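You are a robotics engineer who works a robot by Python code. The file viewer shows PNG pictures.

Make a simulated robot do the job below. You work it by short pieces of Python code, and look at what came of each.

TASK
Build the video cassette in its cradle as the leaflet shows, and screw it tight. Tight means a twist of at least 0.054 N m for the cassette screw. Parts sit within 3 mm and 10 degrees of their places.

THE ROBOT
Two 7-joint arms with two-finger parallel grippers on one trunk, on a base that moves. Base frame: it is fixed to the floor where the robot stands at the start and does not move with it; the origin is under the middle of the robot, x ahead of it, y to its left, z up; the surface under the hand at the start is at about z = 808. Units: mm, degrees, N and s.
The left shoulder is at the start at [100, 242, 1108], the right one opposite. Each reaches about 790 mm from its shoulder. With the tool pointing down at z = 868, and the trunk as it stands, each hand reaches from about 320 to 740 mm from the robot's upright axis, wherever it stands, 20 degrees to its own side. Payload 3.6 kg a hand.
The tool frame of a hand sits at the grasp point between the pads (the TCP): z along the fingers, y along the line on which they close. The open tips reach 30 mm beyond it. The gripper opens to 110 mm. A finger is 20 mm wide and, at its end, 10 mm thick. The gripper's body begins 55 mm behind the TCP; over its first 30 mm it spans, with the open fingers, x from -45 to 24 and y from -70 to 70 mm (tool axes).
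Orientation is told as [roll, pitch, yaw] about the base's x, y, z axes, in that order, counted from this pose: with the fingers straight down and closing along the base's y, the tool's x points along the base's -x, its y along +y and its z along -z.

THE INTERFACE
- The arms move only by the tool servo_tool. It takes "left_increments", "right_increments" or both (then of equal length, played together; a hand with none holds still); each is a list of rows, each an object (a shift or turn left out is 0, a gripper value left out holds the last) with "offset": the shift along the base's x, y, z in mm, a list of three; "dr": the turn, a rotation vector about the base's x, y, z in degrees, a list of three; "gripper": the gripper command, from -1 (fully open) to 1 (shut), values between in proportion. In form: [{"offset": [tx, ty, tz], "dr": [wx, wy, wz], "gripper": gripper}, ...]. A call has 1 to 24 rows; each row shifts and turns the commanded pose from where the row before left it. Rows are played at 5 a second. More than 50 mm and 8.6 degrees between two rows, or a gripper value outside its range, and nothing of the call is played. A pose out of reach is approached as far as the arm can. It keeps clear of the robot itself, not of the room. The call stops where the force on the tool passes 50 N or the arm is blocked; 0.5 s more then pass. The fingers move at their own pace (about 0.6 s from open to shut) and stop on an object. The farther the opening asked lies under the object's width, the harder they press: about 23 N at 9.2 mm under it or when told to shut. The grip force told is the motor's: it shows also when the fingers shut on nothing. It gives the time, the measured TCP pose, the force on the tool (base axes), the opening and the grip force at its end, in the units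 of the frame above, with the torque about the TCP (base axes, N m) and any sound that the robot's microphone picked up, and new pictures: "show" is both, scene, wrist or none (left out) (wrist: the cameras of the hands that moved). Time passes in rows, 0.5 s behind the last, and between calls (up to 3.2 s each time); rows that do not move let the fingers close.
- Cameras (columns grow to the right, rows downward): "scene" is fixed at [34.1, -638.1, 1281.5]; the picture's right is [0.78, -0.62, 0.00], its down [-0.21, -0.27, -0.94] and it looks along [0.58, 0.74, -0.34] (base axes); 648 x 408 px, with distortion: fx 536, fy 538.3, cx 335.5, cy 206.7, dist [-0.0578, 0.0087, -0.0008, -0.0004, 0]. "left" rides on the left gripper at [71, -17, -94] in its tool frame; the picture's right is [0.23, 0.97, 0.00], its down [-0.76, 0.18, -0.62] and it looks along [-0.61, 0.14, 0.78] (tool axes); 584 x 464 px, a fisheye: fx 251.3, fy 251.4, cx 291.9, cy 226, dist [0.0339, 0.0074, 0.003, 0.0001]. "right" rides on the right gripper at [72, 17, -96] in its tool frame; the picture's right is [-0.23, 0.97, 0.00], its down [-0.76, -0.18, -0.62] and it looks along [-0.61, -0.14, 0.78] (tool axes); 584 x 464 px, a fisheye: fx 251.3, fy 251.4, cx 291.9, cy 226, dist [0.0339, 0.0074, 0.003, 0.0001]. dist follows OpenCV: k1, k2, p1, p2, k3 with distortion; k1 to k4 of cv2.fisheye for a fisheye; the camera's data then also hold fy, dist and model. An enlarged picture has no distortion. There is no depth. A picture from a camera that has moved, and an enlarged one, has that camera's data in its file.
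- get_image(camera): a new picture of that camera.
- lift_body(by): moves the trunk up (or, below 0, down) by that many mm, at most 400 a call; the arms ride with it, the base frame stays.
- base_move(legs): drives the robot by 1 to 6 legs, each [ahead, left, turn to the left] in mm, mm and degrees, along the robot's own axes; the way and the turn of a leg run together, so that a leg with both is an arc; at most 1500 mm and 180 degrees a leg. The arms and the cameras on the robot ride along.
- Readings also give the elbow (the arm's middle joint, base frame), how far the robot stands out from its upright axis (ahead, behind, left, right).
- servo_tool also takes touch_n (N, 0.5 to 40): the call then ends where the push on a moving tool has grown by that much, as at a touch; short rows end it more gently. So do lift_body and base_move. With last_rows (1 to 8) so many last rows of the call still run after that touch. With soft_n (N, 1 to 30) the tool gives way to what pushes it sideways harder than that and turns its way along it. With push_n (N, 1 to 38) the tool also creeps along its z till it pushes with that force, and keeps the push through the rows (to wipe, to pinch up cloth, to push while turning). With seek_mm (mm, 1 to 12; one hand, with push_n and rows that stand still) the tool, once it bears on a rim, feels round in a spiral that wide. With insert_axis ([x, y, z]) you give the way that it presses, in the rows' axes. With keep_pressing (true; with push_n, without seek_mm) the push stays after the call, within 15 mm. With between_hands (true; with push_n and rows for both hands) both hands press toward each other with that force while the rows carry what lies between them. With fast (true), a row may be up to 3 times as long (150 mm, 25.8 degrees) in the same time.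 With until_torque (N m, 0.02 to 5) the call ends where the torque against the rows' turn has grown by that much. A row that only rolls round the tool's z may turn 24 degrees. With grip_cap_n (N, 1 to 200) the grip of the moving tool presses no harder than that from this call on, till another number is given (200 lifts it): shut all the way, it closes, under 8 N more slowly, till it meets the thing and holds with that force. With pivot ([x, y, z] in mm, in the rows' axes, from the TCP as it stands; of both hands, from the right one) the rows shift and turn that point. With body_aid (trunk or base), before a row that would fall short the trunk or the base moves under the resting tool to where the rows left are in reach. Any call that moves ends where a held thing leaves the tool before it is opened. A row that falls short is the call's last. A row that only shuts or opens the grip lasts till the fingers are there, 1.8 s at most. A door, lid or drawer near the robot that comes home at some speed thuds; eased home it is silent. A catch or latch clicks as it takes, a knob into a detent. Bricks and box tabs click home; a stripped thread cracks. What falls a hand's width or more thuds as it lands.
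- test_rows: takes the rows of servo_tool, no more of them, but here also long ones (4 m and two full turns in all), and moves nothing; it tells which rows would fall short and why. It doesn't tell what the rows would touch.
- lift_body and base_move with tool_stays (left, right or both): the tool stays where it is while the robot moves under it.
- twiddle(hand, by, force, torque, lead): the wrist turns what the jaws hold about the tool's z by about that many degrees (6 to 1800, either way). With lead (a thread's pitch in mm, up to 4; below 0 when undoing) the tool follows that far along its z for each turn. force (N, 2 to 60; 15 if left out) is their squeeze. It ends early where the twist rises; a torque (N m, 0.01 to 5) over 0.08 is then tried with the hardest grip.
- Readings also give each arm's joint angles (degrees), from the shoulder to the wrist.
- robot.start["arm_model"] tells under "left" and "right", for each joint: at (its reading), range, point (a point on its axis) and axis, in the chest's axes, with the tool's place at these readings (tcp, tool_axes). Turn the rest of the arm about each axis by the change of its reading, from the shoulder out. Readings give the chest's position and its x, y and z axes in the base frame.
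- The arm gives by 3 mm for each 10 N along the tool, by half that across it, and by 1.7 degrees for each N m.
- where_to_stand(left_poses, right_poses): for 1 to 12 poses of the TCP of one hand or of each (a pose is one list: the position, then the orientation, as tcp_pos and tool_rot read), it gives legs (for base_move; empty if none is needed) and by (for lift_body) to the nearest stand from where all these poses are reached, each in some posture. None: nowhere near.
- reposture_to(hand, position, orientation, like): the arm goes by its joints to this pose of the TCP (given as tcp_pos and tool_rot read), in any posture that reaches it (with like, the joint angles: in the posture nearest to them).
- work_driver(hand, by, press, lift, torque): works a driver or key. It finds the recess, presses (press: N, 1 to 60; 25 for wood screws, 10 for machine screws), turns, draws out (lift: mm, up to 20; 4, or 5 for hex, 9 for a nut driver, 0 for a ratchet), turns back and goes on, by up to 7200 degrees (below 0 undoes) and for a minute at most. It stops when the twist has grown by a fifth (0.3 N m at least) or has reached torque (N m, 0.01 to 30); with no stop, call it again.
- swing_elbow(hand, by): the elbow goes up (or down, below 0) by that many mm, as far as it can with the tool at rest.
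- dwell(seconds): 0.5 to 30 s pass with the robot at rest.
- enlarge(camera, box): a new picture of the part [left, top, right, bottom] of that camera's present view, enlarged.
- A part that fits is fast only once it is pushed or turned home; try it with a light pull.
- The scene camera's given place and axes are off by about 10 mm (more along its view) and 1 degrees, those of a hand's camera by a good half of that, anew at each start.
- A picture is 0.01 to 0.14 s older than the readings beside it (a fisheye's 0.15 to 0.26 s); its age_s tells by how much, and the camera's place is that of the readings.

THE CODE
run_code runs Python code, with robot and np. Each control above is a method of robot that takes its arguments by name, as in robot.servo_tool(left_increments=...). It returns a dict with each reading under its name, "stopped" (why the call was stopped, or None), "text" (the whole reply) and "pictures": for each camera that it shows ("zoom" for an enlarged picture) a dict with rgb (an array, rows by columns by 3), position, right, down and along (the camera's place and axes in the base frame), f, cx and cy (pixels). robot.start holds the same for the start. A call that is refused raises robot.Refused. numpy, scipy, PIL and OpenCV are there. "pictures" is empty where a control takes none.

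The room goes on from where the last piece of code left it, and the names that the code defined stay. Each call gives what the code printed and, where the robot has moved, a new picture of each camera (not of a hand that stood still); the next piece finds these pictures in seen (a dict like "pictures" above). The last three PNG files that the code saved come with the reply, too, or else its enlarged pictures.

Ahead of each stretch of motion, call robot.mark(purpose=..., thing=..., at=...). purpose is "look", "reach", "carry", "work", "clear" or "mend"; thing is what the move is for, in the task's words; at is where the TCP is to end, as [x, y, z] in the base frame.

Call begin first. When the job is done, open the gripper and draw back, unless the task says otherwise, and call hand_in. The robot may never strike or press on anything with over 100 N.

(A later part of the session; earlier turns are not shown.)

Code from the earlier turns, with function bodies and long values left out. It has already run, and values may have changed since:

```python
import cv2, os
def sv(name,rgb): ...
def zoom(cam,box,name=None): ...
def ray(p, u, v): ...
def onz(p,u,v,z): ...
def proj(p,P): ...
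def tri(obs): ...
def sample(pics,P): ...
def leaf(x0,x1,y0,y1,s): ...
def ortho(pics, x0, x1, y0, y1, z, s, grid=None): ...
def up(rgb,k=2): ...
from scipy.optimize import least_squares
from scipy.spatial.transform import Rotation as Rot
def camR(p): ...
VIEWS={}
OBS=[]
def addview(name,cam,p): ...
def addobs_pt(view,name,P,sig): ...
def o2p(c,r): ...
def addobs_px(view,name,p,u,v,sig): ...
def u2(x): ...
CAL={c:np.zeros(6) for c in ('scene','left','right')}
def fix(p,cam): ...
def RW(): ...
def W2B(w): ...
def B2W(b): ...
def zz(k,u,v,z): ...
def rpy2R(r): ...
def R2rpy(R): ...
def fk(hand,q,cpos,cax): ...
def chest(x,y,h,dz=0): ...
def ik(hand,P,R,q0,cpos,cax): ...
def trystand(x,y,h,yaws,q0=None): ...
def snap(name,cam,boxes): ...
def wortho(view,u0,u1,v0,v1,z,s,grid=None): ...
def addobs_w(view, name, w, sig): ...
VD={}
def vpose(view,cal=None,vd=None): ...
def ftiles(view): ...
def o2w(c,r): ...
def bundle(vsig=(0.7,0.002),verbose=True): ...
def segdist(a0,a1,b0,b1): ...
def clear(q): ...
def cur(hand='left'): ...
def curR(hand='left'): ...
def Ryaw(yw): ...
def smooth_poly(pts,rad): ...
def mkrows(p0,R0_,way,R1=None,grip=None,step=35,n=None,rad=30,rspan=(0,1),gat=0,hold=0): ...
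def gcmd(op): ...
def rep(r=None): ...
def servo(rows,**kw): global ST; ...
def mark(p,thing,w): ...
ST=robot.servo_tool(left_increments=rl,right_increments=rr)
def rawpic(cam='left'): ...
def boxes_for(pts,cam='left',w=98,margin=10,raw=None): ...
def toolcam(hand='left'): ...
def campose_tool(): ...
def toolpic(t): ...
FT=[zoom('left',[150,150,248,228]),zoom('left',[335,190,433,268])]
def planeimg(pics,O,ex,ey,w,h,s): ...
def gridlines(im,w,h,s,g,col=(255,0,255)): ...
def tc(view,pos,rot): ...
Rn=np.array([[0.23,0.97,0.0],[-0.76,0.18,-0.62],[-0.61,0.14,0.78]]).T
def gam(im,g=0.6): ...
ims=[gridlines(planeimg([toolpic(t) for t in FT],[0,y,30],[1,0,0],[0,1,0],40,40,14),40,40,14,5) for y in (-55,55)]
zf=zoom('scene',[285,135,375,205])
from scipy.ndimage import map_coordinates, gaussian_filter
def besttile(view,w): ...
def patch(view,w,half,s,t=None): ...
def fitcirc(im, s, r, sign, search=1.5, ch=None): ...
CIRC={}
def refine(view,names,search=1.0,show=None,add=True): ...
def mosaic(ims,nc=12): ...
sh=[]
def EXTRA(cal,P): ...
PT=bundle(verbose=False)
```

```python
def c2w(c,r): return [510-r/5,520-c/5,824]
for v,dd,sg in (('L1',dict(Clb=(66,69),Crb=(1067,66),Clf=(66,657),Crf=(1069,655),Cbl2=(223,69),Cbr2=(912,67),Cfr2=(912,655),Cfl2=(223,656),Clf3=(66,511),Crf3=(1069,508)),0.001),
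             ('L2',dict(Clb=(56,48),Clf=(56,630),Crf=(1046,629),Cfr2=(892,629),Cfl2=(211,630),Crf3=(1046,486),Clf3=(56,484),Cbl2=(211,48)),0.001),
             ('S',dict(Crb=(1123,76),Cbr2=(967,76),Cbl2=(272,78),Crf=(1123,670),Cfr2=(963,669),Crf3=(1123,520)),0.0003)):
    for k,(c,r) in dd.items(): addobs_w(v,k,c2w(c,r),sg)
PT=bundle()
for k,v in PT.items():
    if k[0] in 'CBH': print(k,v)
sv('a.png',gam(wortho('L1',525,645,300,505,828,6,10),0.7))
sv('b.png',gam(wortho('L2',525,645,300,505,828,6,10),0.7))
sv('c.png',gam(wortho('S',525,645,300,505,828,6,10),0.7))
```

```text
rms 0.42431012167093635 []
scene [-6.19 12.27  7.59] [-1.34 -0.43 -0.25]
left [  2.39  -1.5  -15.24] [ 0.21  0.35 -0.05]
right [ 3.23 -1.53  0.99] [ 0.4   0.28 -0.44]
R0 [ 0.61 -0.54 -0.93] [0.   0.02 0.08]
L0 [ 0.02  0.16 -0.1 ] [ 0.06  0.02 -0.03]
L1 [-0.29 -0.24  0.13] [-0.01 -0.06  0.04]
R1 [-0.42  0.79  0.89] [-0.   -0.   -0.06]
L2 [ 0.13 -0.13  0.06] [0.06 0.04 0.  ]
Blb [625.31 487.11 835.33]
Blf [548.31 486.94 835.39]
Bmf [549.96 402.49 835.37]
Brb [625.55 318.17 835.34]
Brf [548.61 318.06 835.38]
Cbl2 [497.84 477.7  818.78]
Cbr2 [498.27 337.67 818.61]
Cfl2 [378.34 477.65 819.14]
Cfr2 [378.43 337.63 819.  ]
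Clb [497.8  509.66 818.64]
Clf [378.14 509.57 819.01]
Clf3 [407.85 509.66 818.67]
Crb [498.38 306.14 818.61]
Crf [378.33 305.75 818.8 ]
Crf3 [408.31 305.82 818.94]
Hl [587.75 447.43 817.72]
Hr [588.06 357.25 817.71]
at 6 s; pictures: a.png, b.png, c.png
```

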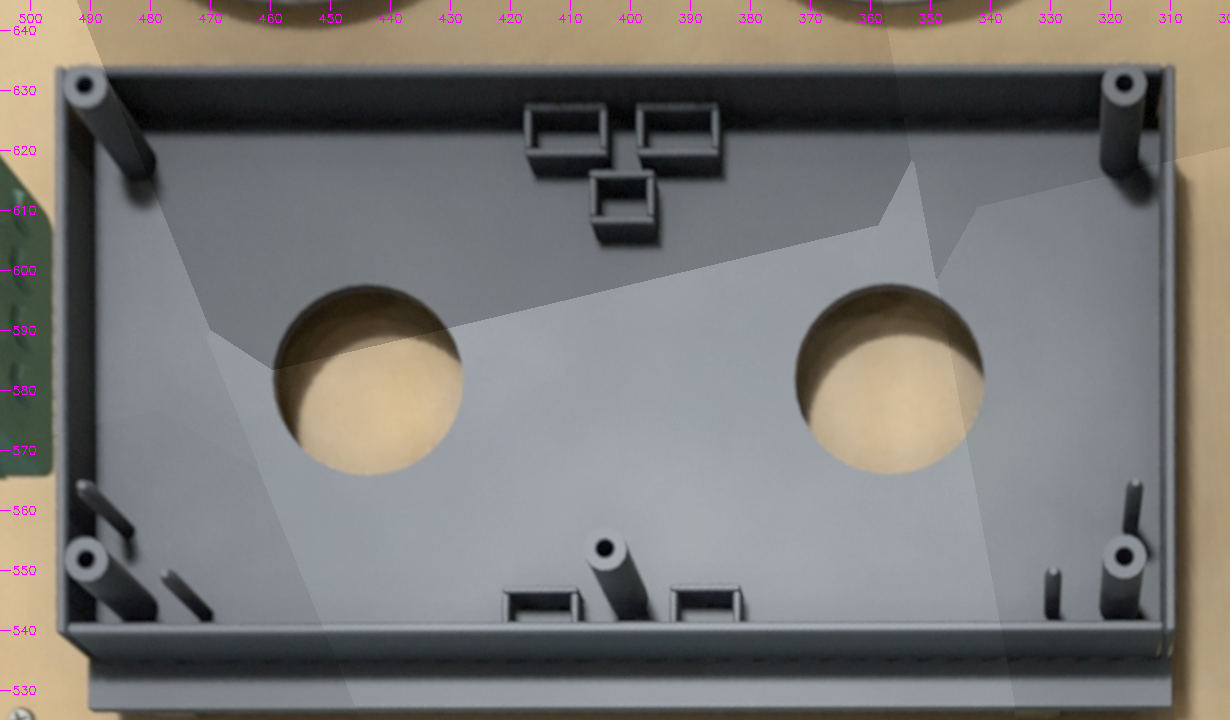

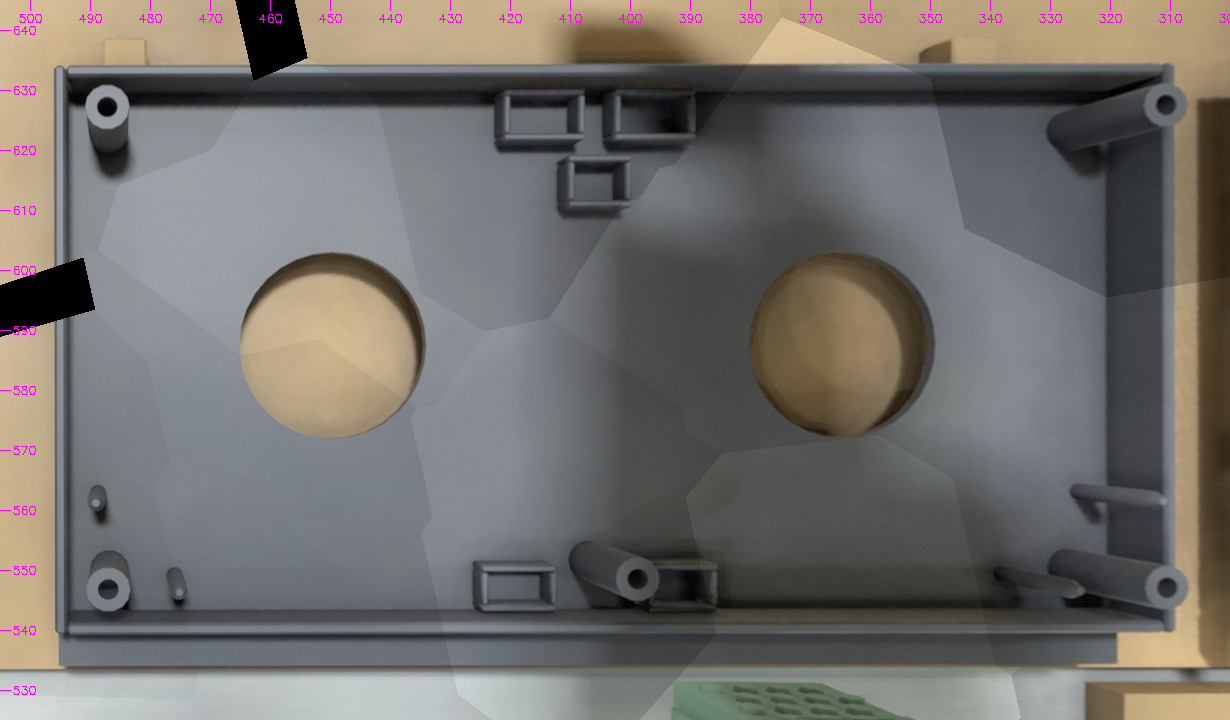

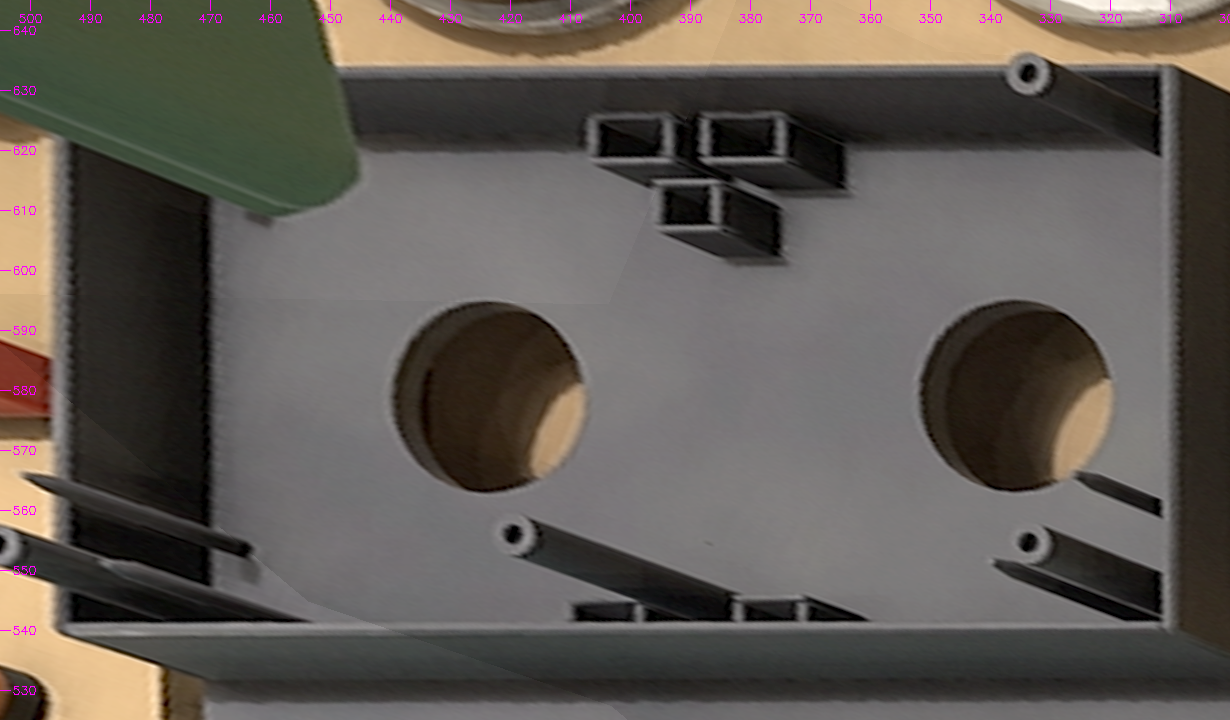

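```python
def s2w(c,r): return [645-r/6,505-c/6,828]
for v,dd,sg in (('L1',dict(pYl=(82,485),pWl=(166,574),pWr=(1054,572),pYr=(1136,484)),0.001),
             ('L2',dict(pYl=(96,503),pWl=(179,593),pWr=(1081,590),pYr=(1163,501)),0.001),
             ('S',dict(pYl=(26,477),pWr=(994,562),pYr=(1078,474)),0.0004)):
    for k,(c,r) in dd.items(): addobs_w(v,k,s2w(c,r),sg)
PT=bundle(verbose=False)
SC=np.mean([PT[k] for k in ('Blf','Blb','Brf','Brb')],0); print(SC)
for k,v in PT.items():
    if k[0] in 'pBH': print(k,v-SC)
ims=[gam(wortho(v,607,637,378,428,823,12,5),0.6) for v in ('L1','L2','S')]
ims2=[gam(wortho(v,535,560,378,428,823,12,5),0.6) for v in ('L1','L2','S')]
sv('a.png',np.vstack([np.hstack([a,np.vstack([b,np.zeros((60,600,3),np.uint8)])]) for a,b in zip(ims,ims2)]))
```

```text
[586.94 402.59 835.39]
Blb [38.36 84.54 -0.02]
Blf [-38.64  84.37   0.03]
Bmf [-36.98  -0.08   0.  ]
Brb [ 38.61 -84.39  -0.02]
Brf [-38.33 -84.51   0.01]
Hl [  0.8   44.86 -17.64]
Hr [  1.12 -45.32 -17.65]
pWl [-39.85  72.81  -2.98]
pWr [-39.39 -73.27  -2.68]
pYl [-25.25  86.32  -2.73]
pYr [-24.92 -86.73  -2.83]
at 6 s; pictures: a.png
```

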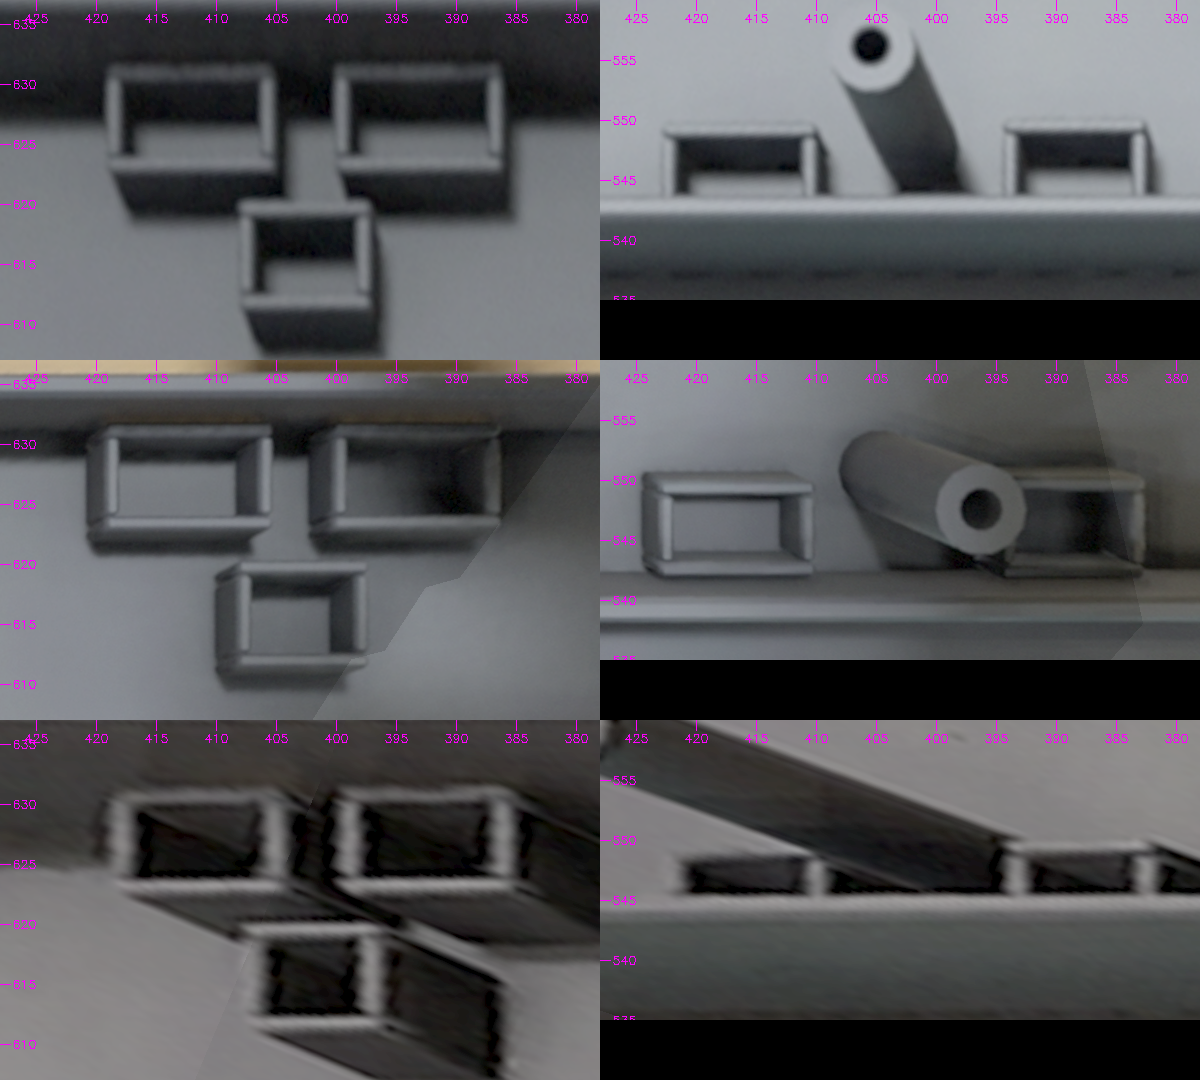

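```python
SH={'Blb':[38.5,84.5,19.5],'Blf':[-38.5,84.5,19.5],'Brb':[38.5,-84.5,19.5],'Brf':[-38.5,-84.5,19.5],'Bmf':[-37,0,19.5],
    'Hl':[1,45,2],'Hr':[1,-45,2],'pWl':[-39.6,73,16.7],'pWr':[-39.6,-73,16.7],'pYl':[-25.1,86.5,16.7],'pYr':[-25.1,-86.5,16.7],
    'swl':[40.25,9.5,7],'swr':[40.25,-9.5,7],'sred':[28.9,0,7],'sgreen':[-41,14,7],'sblue':[-41,-14,7]}
SH={k:np.array(v,float) for k,v in SH.items()}
def vistool(view):
    o,R=vpose(view); oc,Rc=campose_tool(); Rt=R@Rc.T; return B2W(o-Rt@oc),Rt
def wrpy(R): return R2rpy(RW().T@R)
for v in ('L0','L1','L2'):
    p,R=vistool(v); print(v,p,wrpy(R))
rep()
p,R=vistool('L2')
tgt=np.array([586.9,402.6,850]); Rg=Ryaw(-89.9)
mark('reach','lower shell of the cassette',tgt)
rows=mkrows(p,R,[[586.9,402.6,872],tgt],Rg,step=12,rspan=(0,0.6),grip=gcmd(106))
servo(rows)
```

```text
L0 [ 322.33  429.69 1018.62] [-0.02  0.06 15.  ]
L1 [ 486.97  351.53 1018.87] [-0.03  0.14  0.28]
L2 [597.33 403.34 894.29] [ -0.27   0.22 -90.56]
t 5.7 W [596.3  401.94 894.2 ] rot [ -0.2   0.3 -90.6] F [-0.09 -0.44  0.5 ] T [ 0.02  0.01 -0.01] open 109.9 gf 0.1 stop None
    ["left joints allow a turn about the tool's z of: [170.0, -190.0]", "right joints allow a turn about the tool's z of: [320.0, -20.0]"]
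t 7.1 W [586.88 400.78 852.  ] rot [  0.2   0.  -90. ] F [-0.01  0.41 -0.3 ] T [-0.02 -0.01  0.  ] open 106.0 gf 0.2 stop None
    ["left joints allow a turn about the tool's z of: [170.0, -190.0]"]
at 7 s; pictures: scene, left
```

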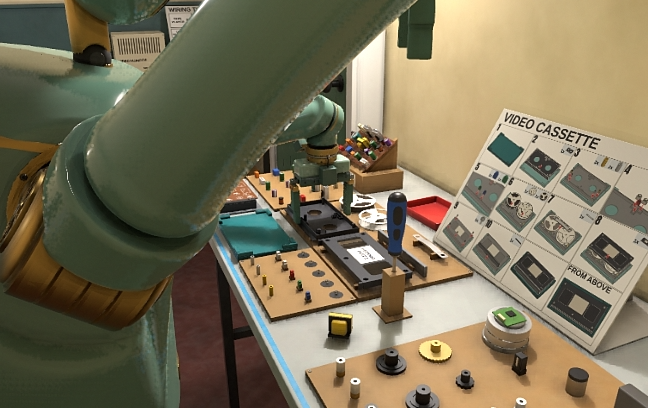

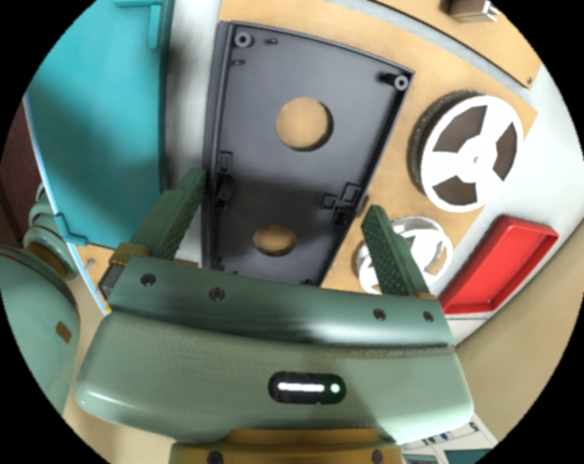

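```python
def fitcirc2(im,s,r,search=1.5,arc=None,win=0.5):
    g=np.sqrt(im.astype(float)+4); g=gaussian_filter(g,(0.1*s,0.1*s,0)); n=g.shape[0]; c=np.array([n/2,n/2])
    th=np.linspace(0,2*np.pi,120,endpoint=False)
    if arc is not None: th=np.radians(np.linspace(arc[0],arc[1],120))
    cs,sn=np.cos(th),np.sin(th)
    gy,gx=np.gradient(g,axis=(0,1)); best=None
    def rad(y,x,cs,sn): return np.sqrt(sum((map_coordinates(gx[...,k],[y,x],order=1)*cs+map_coordinates(gy[...,k],[y,x],order=1)*sn)**2 for k in range(3)))
    dd=np.arange(-search,search+.01,0.15); DX,DY=[a.ravel() for a in np.meshgrid(dd,dd)]
    sc=np.tanh(rad(c[1]+(DY[:,None]+r*sn)*s,c[0]+(DX[:,None]+r*cs)*s,cs,sn)*s/4).mean(1); i=sc.argmax()
    c=c+np.array([DX[i],DY[i]])*s; rr=r
    for it in range(2):
        rs=rr+np.arange(-win,win+.001,0.04); d=rad(c[1]+rs[None]*s*sn[:,None],c[0]+rs[None]*s*cs[:,None],cs[:,None],sn[:,None])
        mx=d.max(1); wgt=np.clip(d-0.6*mx[:,None],0,None)+1e-12; re=(wgt*rs).sum(1)/wgt.sum(1); ok=mx>0.25*np.median(mx)
        f=least_squares(lambda x:np.r_[(re-x[0]*cs-x[1]*sn-x[2])[ok],(0 if arc is None else 3)*(x[2]-r)],[0,0,rr],loss='cauchy',f_scale=0.06)
        c=c+f.x[:2]*s; rr=f.x[2]
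    return np.array([-(c[1]-n/2)/s,-(c[0]-n/2)/s]),rr,np.median(np.abs(f.fun)),sc[i]
for k in ('Hl','Hr'): CIRC[k]=(15.9,0)
for k in ('Llf','Llb','Lmf','Lrf','Lrb'): CIRC[k]=(4.5,1)
for k in ('d1','d2','d3','d4','d5'): CIRC[k]=(11.85,1)
for k in ('Blf','Blb','Bmf','Brf','Brb'): CIRC[k]=(1.55,1)
def meas(view,k,w,search,show=None,circ=None):
    r_,sg=circ or CIRC[k]; im=patch(view,w,r_+search+2,12)
    if im is None: return None
    if sg==0: d,rr,e,sc=fitcirc2(im,12,r_,search)
    else: d,rr,e,sc=fitcirc(im,12,r_,sg,search,[1,0,0] if k[0]=='d' else None)
    good=e<(0.13 if sg==0 else 0.08) and sc>(0.15 if sg==0 else 0.45) and abs(rr-r_)<0.4
    if show is not None:
        n=im.shape[0]; im=gam(im).copy(); cv2.circle(im,(int((n/2-d[1]*12)*16),int((n/2-d[0]*12)*16)),int(rr*12*16),(0,255,0) if good else (255,0,0),1,cv2.LINE_AA,4)
        im=cv2.resize(im,(120,120),interpolation=cv2.INTER_AREA); cv2.putText(im,k,(2,12),0,0.4,(255,255,0),1); show.append(im)
    return (np.array(w)+np.r_[d,0]) if good else None
def pnp(view,ps=1.0,rs=0.002):
    ob=[o for o in OBS if o[0]==view and o[1] in PT]
    def f(e):
        o,R=vpose(view,None,{view:e}); r=[e[:3]/ps,e[3:]/rs]
        for _,k,d,s in ob:
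            q=R.T@(W2B(PT[k])-o); r.append((q/np.linalg.norm(q)-d)/s)
        return np.concatenate(r)
    s=least_squares(f,np.zeros(6),x_scale=[1,1,1,.002,.002,.002],loss='soft_l1',f_scale=2); VD[view]=s.x
    return {o[1]:round(float(a),1) for o,a in zip(ob,np.linalg.norm(s.fun[6:].reshape(-1,3),axis=1))}
NV=[2]; LOG=[]
def locate(keys,extra=(),show=True,margin=14):
    global VW,PV,RV
    NV[0]+=1; VW='L%d'%NV[0]; raw=rawpic(); RAW[VW]=raw
    snap(VW,'left',boxes_for([PT[k] for k in keys]+list(extra),raw=raw,margin=margin))
    for search in (3.0,0.6):
        sh=[]
        for k in keys:
            if k not in CIRC: continue
            m=meas(VW,k,PT[k],search,sh)
            if m is not None: addobs_w(VW,k,m,0.0005)
            else: OBS[:]=[x for x in OBS if not(x[0]==VW and x[1]==k)]
        e=pnp(VW)
    PV,RV=vistool(VW); LOG.append((VW,PV.copy(),cur(),VD[VW].copy()))
    print(VW,'vis',PV,wrpy(RV),'| reading-vis',cur()-PV,'| cam corr',B2W(VD[VW][:3]),np.degrees(VD[VW][3:]),e)
    if show and sh: sv('m.png',mosaic(sh,min(10,len(sh))))
RAW={}
locate(['Blb','Blf','Bmf','Hl','Hr'])
```

```text
L3 vis [587.85 402.08 853.61] [  0.16   0.06 -90.12] | reading-vis [-0.97 -1.3  -1.61] | cam corr [-0.12  2.37  2.66] [ 0.1  0.  -0.1] {'Blb': 1.5, 'Blf': 0.6, 'Bmf': 0.8, 'Hl': 5.8, 'Hr': 1.8}
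at 7 s; pictures: m.png
```

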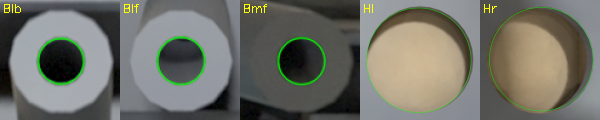

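```python
r=robot.get_image(camera='left'); print(r.keys(),r['text'],r['pictures']['left']['position'],ST['left_tcp_pos'],r['pictures']['left']['age_s'],seen['left']['position'])
sh=[]
for v in ('L1','L2','R1','S'):
    for k in ('Hl','Hr'):
        m=meas(v,k,PT[k],0.8,sh)
        if m is not None: addobs_w(v,k,m,0.0005 if v!='S' else 0.00015)
sv('m.png',mosaic(sh,8))
PT=bundle(vsig=(1.0,0.002))
for k in ('Blb','Blf','Bmf','Hl','Hr','d1'): print(k,PT[k])
for v in ('L2','L3'): p,R=vistool(v); print(v,p,wrpy(R))
print(campose_tool()[0])
```

```text
dict_keys(['stopped', 'text', 'taken', 'pictures']) taken [672.7 308.  945. ] [670.2, 236.4, 852.0] 0.206 [672.7 308.  945. ]
rms 0.4722689850362276 []
scene [-6.74 12.31  6.84] [-1.36 -0.4  -0.24]
left [  2.01  -1.55 -15.89] [ 0.26  0.31 -0.02]
right [ 2.52 -1.86  0.57] [ 0.41  0.26 -0.43]
R0 [ 0.65 -0.52 -1.03] [0.02 0.03 0.09]
L0 [-0.03  0.22 -0.43] [ 0.08  0.02 -0.02]
L1 [-0.33 -0.42 -0.32] [-0.01 -0.07  0.06]
R1 [-0.48  0.8   0.95] [-0.02 -0.01 -0.07]
L2 [-0.04 -1.27 -0.55] [0.01 0.05 0.03]
L3 [0.3  1.13 2.07] [ 0.07  0.01 -0.07]
Blb [624.86 486.21 835.29]
Blf [547.9  486.1  835.35]
Bmf [549.51 401.7  835.33]
Hl [587.23 446.91 817.44]
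Hr [587.66 356.57 817.82]
d1 [497.82 272.27 808.07]
L2 [597.51 402.1  893.77] [ -0.26   0.16 -90.53]
L3 [588.02 400.83 853.06] [  0.16   0.03 -90.08]
[  82.29  -17.55 -105.45]
at 7 s; pictures: m.png
```

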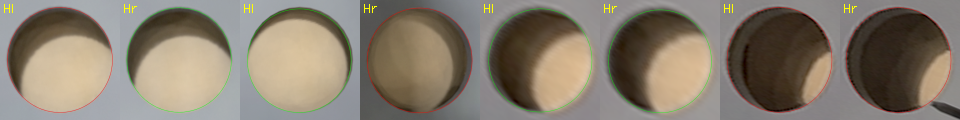

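```python
OBS[:]=[(v,k,d,max(s,0.002) if k in('Hl','Hr') else s) for v,k,d,s in OBS]
PT=bundle(vsig=(1.0,0.002),verbose=False)
SC=np.mean([PT[k] for k in ('Blf','Blb','Brf','Brb')],0); PV,RV=vistool('L3'); print(SC,PV)
def step(d,n=1,grip=None,hold=0,dr=None):
    rows=[{'offset':[float(a) for a in W2B(d)/n]} for _ in range(n)]
    if dr is not None:
        for r_ in rows: r_['dr']=[float(a) for a in np.array(dr)/n]
    if grip is not None: rows[0]['gripper']=float(grip)
    return rows+[{'offset':[0,0,0]} for _ in range(hold)]
d=np.array([SC[0],SC[1],850.3])-PV; print(d)
servo(step(d,2)+[{'gripper':1.0}]+step([0,0,0],1),grip_cap_n=18)
```

```text
[586.49 401.74 835.38] [588.08 400.85 853.13]
[-1.59  0.89 -2.83]
t 8.7 W [584.9  400.05 848.9 ] rot [  0.1  -0.1 -90. ] F [ 1.68 -0.48  2.3 ] T [ 0.04  0.1  -0.01] open 94.4 gf 18.5 stop None
    ["left joints allow a turn about the tool's z of: [170.0, -190.0]"]
at 9 s; pictures: scene, left
```

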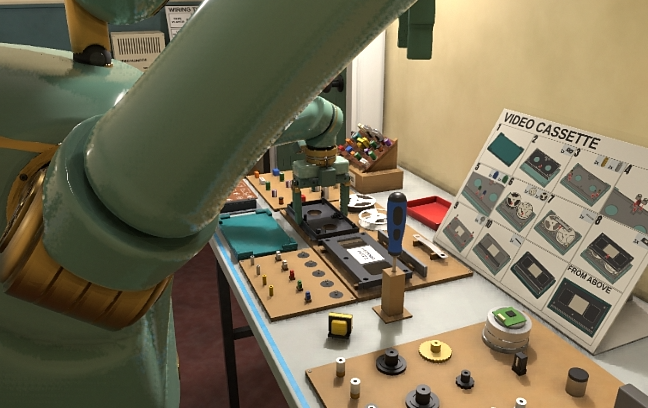

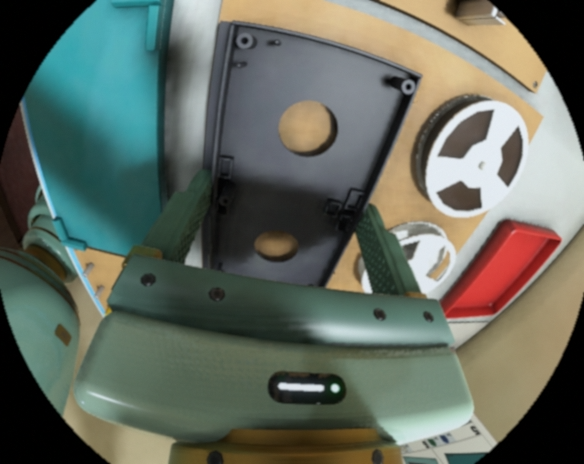

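```python
locate(['Blb','Blf','Bmf'],extra=[[634,402,822],[539,402,822]])
zs=zoom('scene',[275,170,375,233]); sv('a.png',gam(up(zs['rgb']),0.7))
```

```text
L4 vis [586.34 401.46 848.09] [  0.13   0.01 -89.97] | reading-vis [-1.44 -1.41  0.81] | cam corr [ 0.37 -0.09 -0.44] [ 0.   -0.01  0.05] {'Blb': 0.1, 'Blf': 0.1, 'Bmf': 0.1}
at 9 s; pictures: m.png, a.png
```

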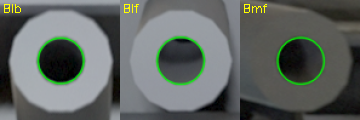

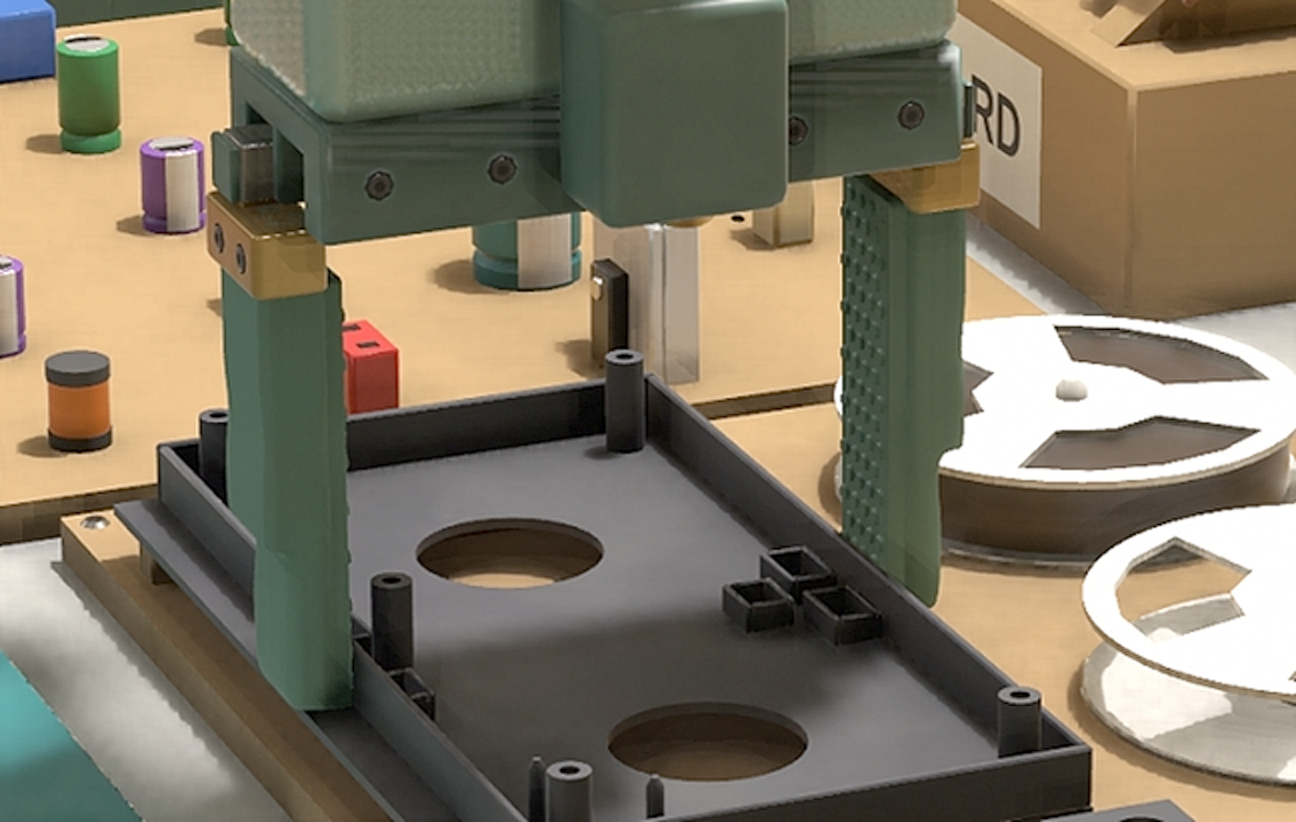

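```python
CC=np.mean([PT[k] for k in ('Clb','Crb','Clf','Crf')],0); print(CC)
rel=np.array([SC[0],SC[1],SC[2]-19.5])-PV; print(rel)
ZP=CC[2]-7
shell_goal=np.array([CC[0]+4,CC[1],ZP])
tgt=shell_goal-rel
mark('carry','lower shell of the cassette',tgt)
t1=tgt+[0,0,11]
rows=mkrows(PV,RV,[PV+[0,0,30],t1+[0,0,22],t1],Ryaw(-89.9),step=28,rad=22,hold=2)
servo(rows); print('aim',t1)
NV[0]+=1; VW='L%d'%NV[0]
snap(VW,'left',boxes_for([PT[k] for k in ('Clb','Clf','Crb','Crf','Cbl2','Cfl2','W1','d1','bs3')]+[shell_goal+SH[k]+[0,0,11] for k in ('Blb','Blf','Bmf')],margin=14))
print(vistool(VW)[0])
sv('a.png',gam(wortho(VW,365,545,250,525,CC[2],4.5,10),0.7))
zs=zoom('scene',[215,195,315,258]); sv('b.png',gam(up(zs['rgb']),0.7))
```

```text
[437.7  407.03 818.82]
[  0.14   0.28 -32.21]
t 11.0 W [440.19 406.04 855.4 ] rot [  0.1  -0.1 -90.1] F [-0.05 -0.22 -0.3 ] T [ 0.   -0.01 -0.02] open 94.4 gf 18.3 stop None
    ["left joints allow a turn about the tool's z of: [160.0, -190.0]"]
aim [441.55 406.74 855.03]
[440.25 407.05 854.64]
at 11 s; pictures: scene, left, a.png, b.png
```

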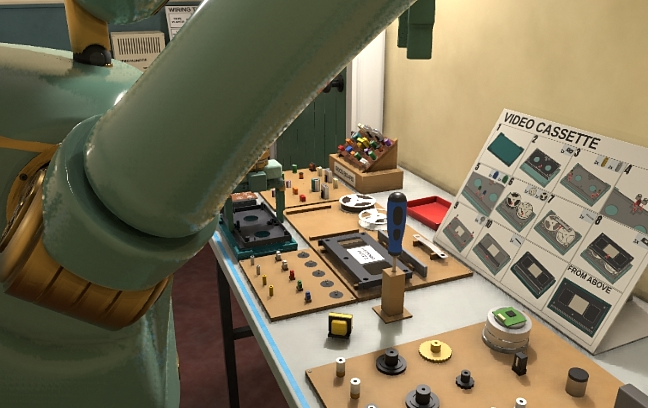

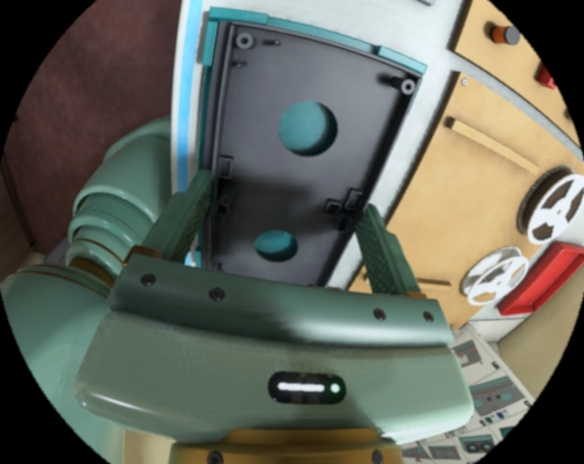

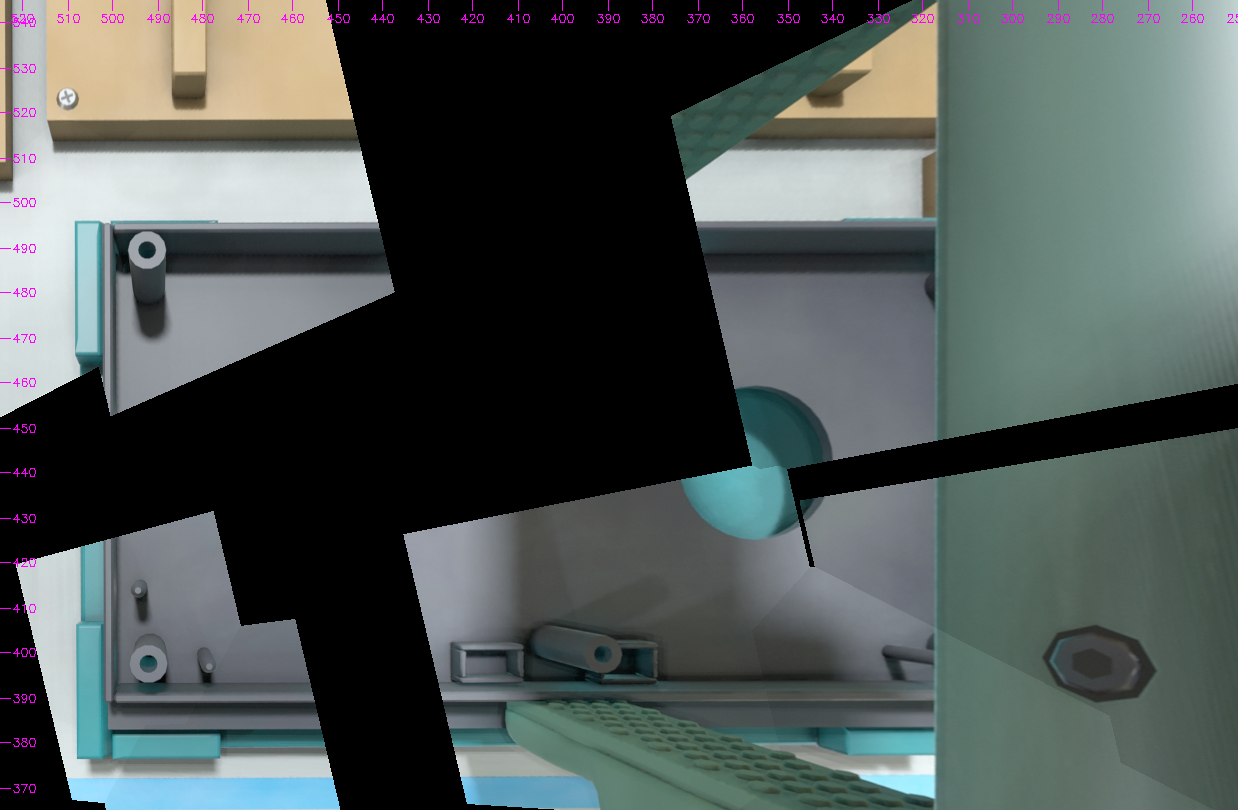

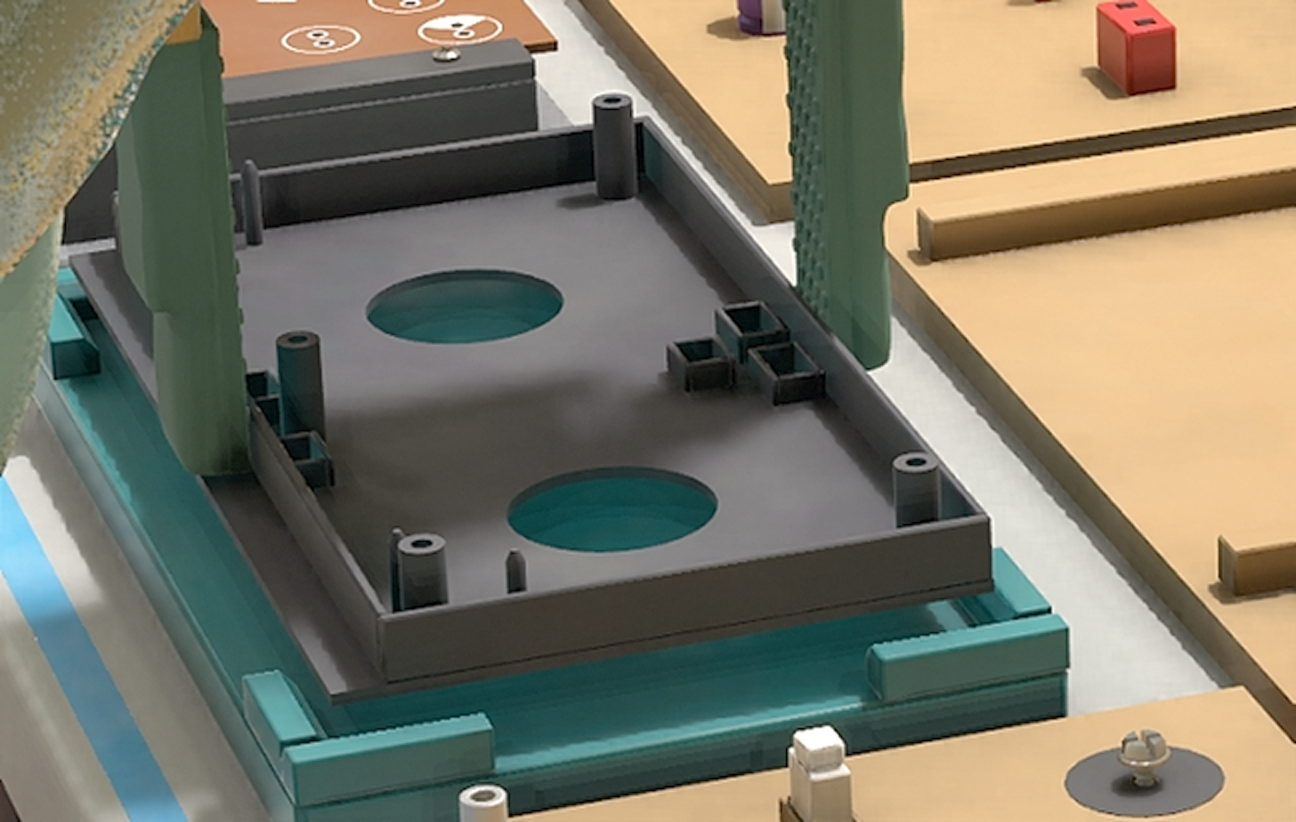

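```python
for k,(c,r_) in dict(Clb=(76,221),Clf=(78,758),Cbl2=(218,221),Cfl2=(220,758),Clf3=(77,623),Cbr2=(841,219),Cfr2=(847,754),bs3=(67,98)).items():
    addobs_w(VW,k,[545-r_/4.5,525-c/4.5,CC[2]],0.0015)
print(pnp(VW)); PV,RV=vistool(VW); print(PV,wrpy(RV),'aim',t1); LOG.append((VW,PV.copy(),cur(),VD[VW].copy()))
d=tgt-PV; print(d)
assert np.abs(d[:2]).max()<2.5
rows=step([d[0],d[1],-3],1)+step([0,0,d[2]+3-1.5],4,hold=2)
servo(rows,touch_n=4)
```

```text
{'Clb': 0.5, 'Clf': 1.2, 'Cbl2': 0.6, 'Cfl2': 1.6, 'Clf3': 1.1, 'Cbr2': 1.2, 'Cfr2': 0.2, 'bs3': 0.5}
[441.12 407.84 855.48] [  0.11  -0.09 -90.03] aim [441.55 406.74 855.03]
[  0.43  -1.1  -11.45]
t 12.7 W [439.77 406.86 845.1 ] rot [  0.1  -0.1 -90. ] F [-0.91 -0.45 -0.7 ] T [ 0.02 -0.   -0.02] open 94.4 gf 18.2 stop stopped in row 6 (left hand): the force on the tool changed by as much as was asked; the commanded pose now lies on the row's line, as far along as the tool got
    ["left joints allow a turn about the tool's z of: [160.0, -190.0]", "stopped in row 6 (left hand): the force on the tool changed by as much as was asked; the commanded pose now lies on the row's line, as far along as the tool got"]
at 13 s; pictures: scene, left
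```

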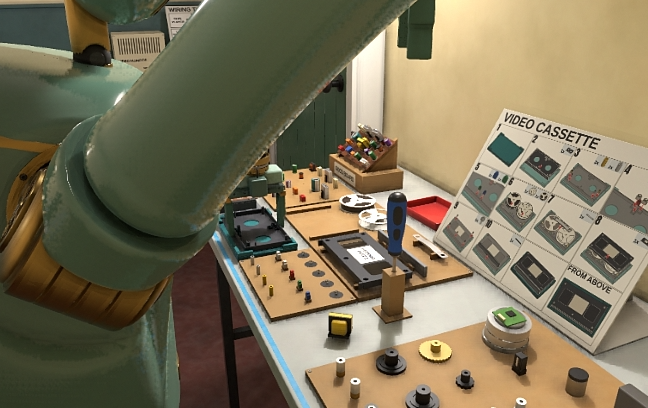

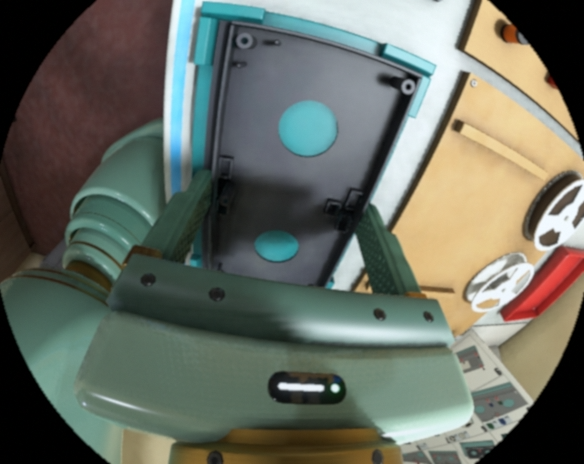

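```python
def side(view,w,wd=24,ht=30,s=14,g=5):
    o,_=vpose(view); P=W2B(w); d=P-o; d[2]=0; d/=np.linalg.norm(d); ex=np.array([d[1],-d[0],0])
    t=besttile(view,w); return gridlines(gam(planeimg([t],P,ex,[0,0,-1],wd,ht,s),0.8),wd,ht,s,g)
snap('S','scene',[[240,248,336,308]])
print({k:PT[k] for k in ('W1','W2','Y1','Y2','d1','d5')})
def vplane(view,w,ex,wd=24,ht=30,s=14,g=5):
    return gridlines(gam(planeimg([besttile(view,w)],W2B(w),W2B(ex),[0,0,-1],wd,ht,s),0.8),wd,ht,s,g)
ims=[side('S',[PT['W1'][0],PT['W1'][1],818]),side('S',[PT['Y2'][0],PT['Y2'][1],818]),side('S',[PT['d3'][0],PT['d3'][1],818]),side('S',[PT['d5'][0],PT['d5'][1],818])]
sv('a.png',np.hstack(ims))
sv('b.png',np.vstack([gam(wortho(v,433,463,95,290,827,6.5,5),0.8) for v in ('L1','R0','S','L0')]))
```

```text
{'W1': array([397.9 , 272.14, 824.96]), 'W2': array([397.97, 232.17, 825.06]), 'Y1': array([398.01, 192.17, 825.11]), 'Y2': array([398.06, 152.21, 825.11]), 'd1': array([497.79, 272.26, 808.11]), 'd5': array([497.9 , 112.24, 808.14])}
at 13 s; pictures: a.png, b.png
```

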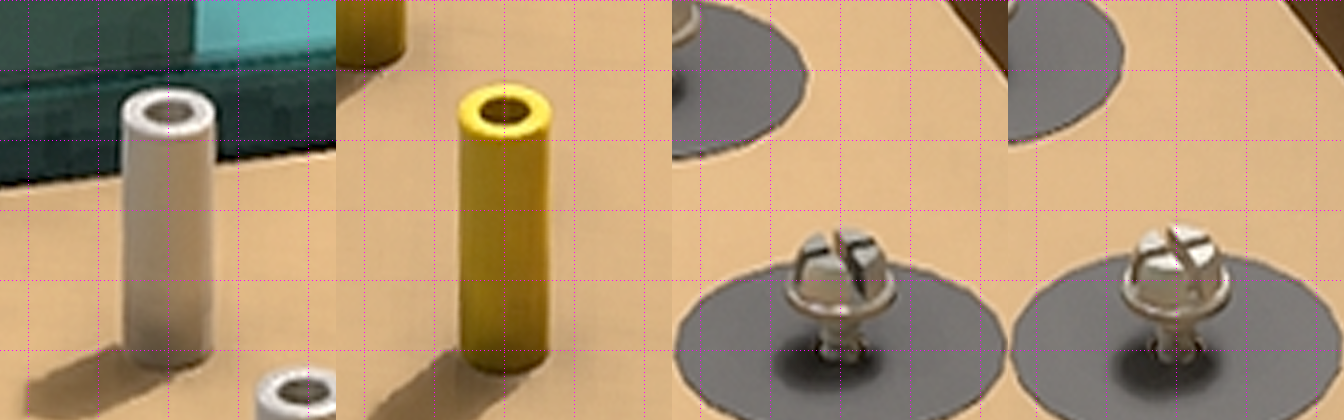

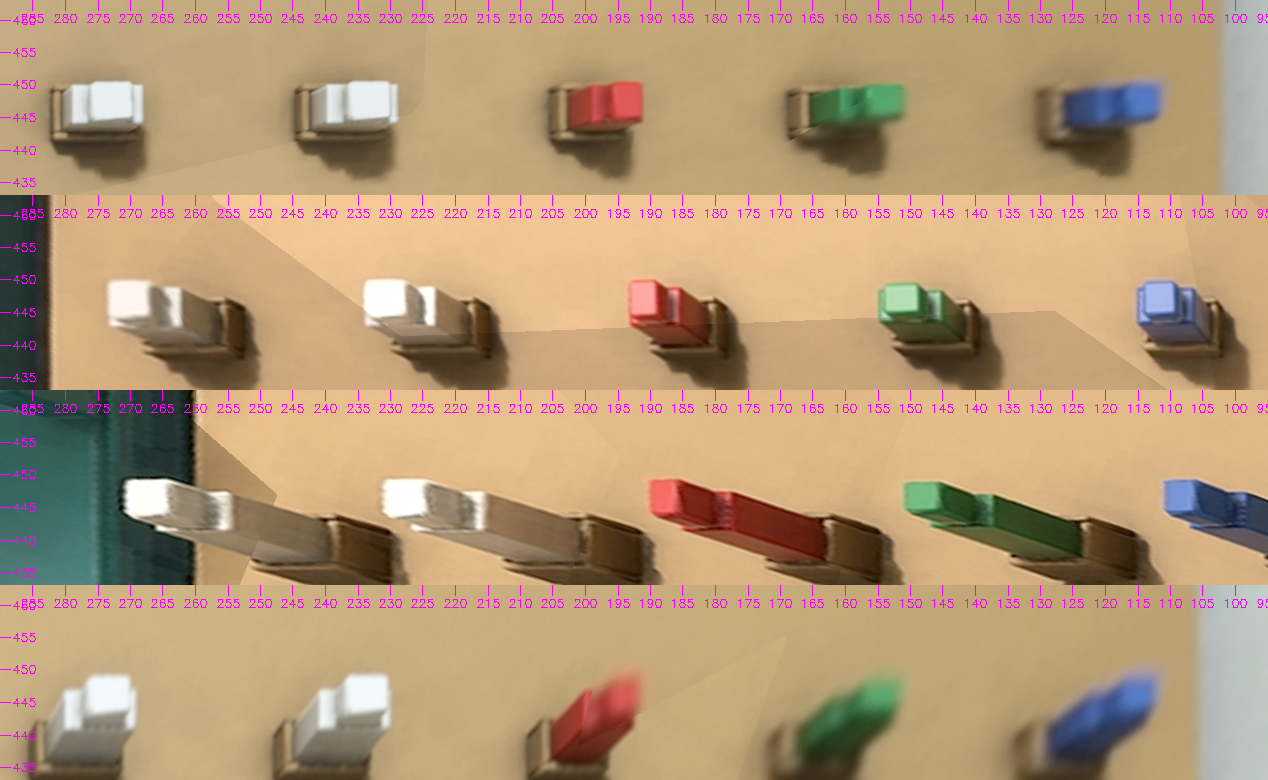

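```python
for k in ('Blb','Blf','Bmf','Brf','Brb','Hl','Hr','pWl','pWr','pYl','pYr'):   # the shell has moved: its old marks stay only for old views
    pass
SG=shell_goal.copy()
for k in ('Blb','Blf','Bmf','Brf','Brb'): PT['c'+k]=SG+SH[k]; CIRC['c'+k]=(1.55,1)
PV=tgt.copy(); RV=Ryaw(-90)
mark('clear','lower shell of the cassette',PV+[0,0,30])
servo([{'gripper':gcmd(104)}]+step([0,0,24],2))
PV=PV+[0,0,24]
hov=np.array([PT['W1'][0],PT['W1'][1]-4,859.5])
mark('reach','white roller',hov-[0,0,10])
rows=mkrows(PV,RV,[PV+[0,-10,14],hov+[0,12,20],hov],Ryaw(-89.9),grip=gcmd(17),step=30,rad=20,hold=2)
servo(rows); print('aim',hov)
locate(['W1','W2','Y1','d1','d2','cBrf','cBrb','cBmf'])
```

```text
t 14.1 W [439.73 406.23 868.6 ] rot [  0.1  -0.1 -90. ] F [-0.34 -0.3   0.4 ] T [-0.03  0.01 -0.02] open 104.4 gf 0.1 stop None
    ["left joints allow a turn about the tool's z of: [160.0, -190.0]"]
t 16.1 W [403.56 294.06 878.9 ] rot [ -0.1  -0.1 -89.9] F [ 0.85 -0.08 -0.2 ] T [ 0.03 -0.02  0.01] open 23.7 gf 0.0 stop None
    ['left hand out of reach, approached as far as the arm can: row 6 (row 6: joint 4 at its end (1 is at the shoulder); short by 10.0 mm and 0.0 degrees)', "left joints allow a turn about the tool's z of: [210.0, -150.0]"]
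aim [397.9  268.14 859.5 ]
L6 vis [404.16 295.07 878.07] [  0.13   0.04 -89.83] | reading-vis [-0.6  -1.01  0.83] | cam corr [-0.41  1.01 -0.29] [ 0.09 -0.3   0.02] {'W1': 1.6, 'd1': 1.3, 'd2': 0.9, 'cBrf': 2.3, 'cBrb': 2.6, 'cBmf': 0.8}
at 16 s; pictures: scene, left, m.png
```

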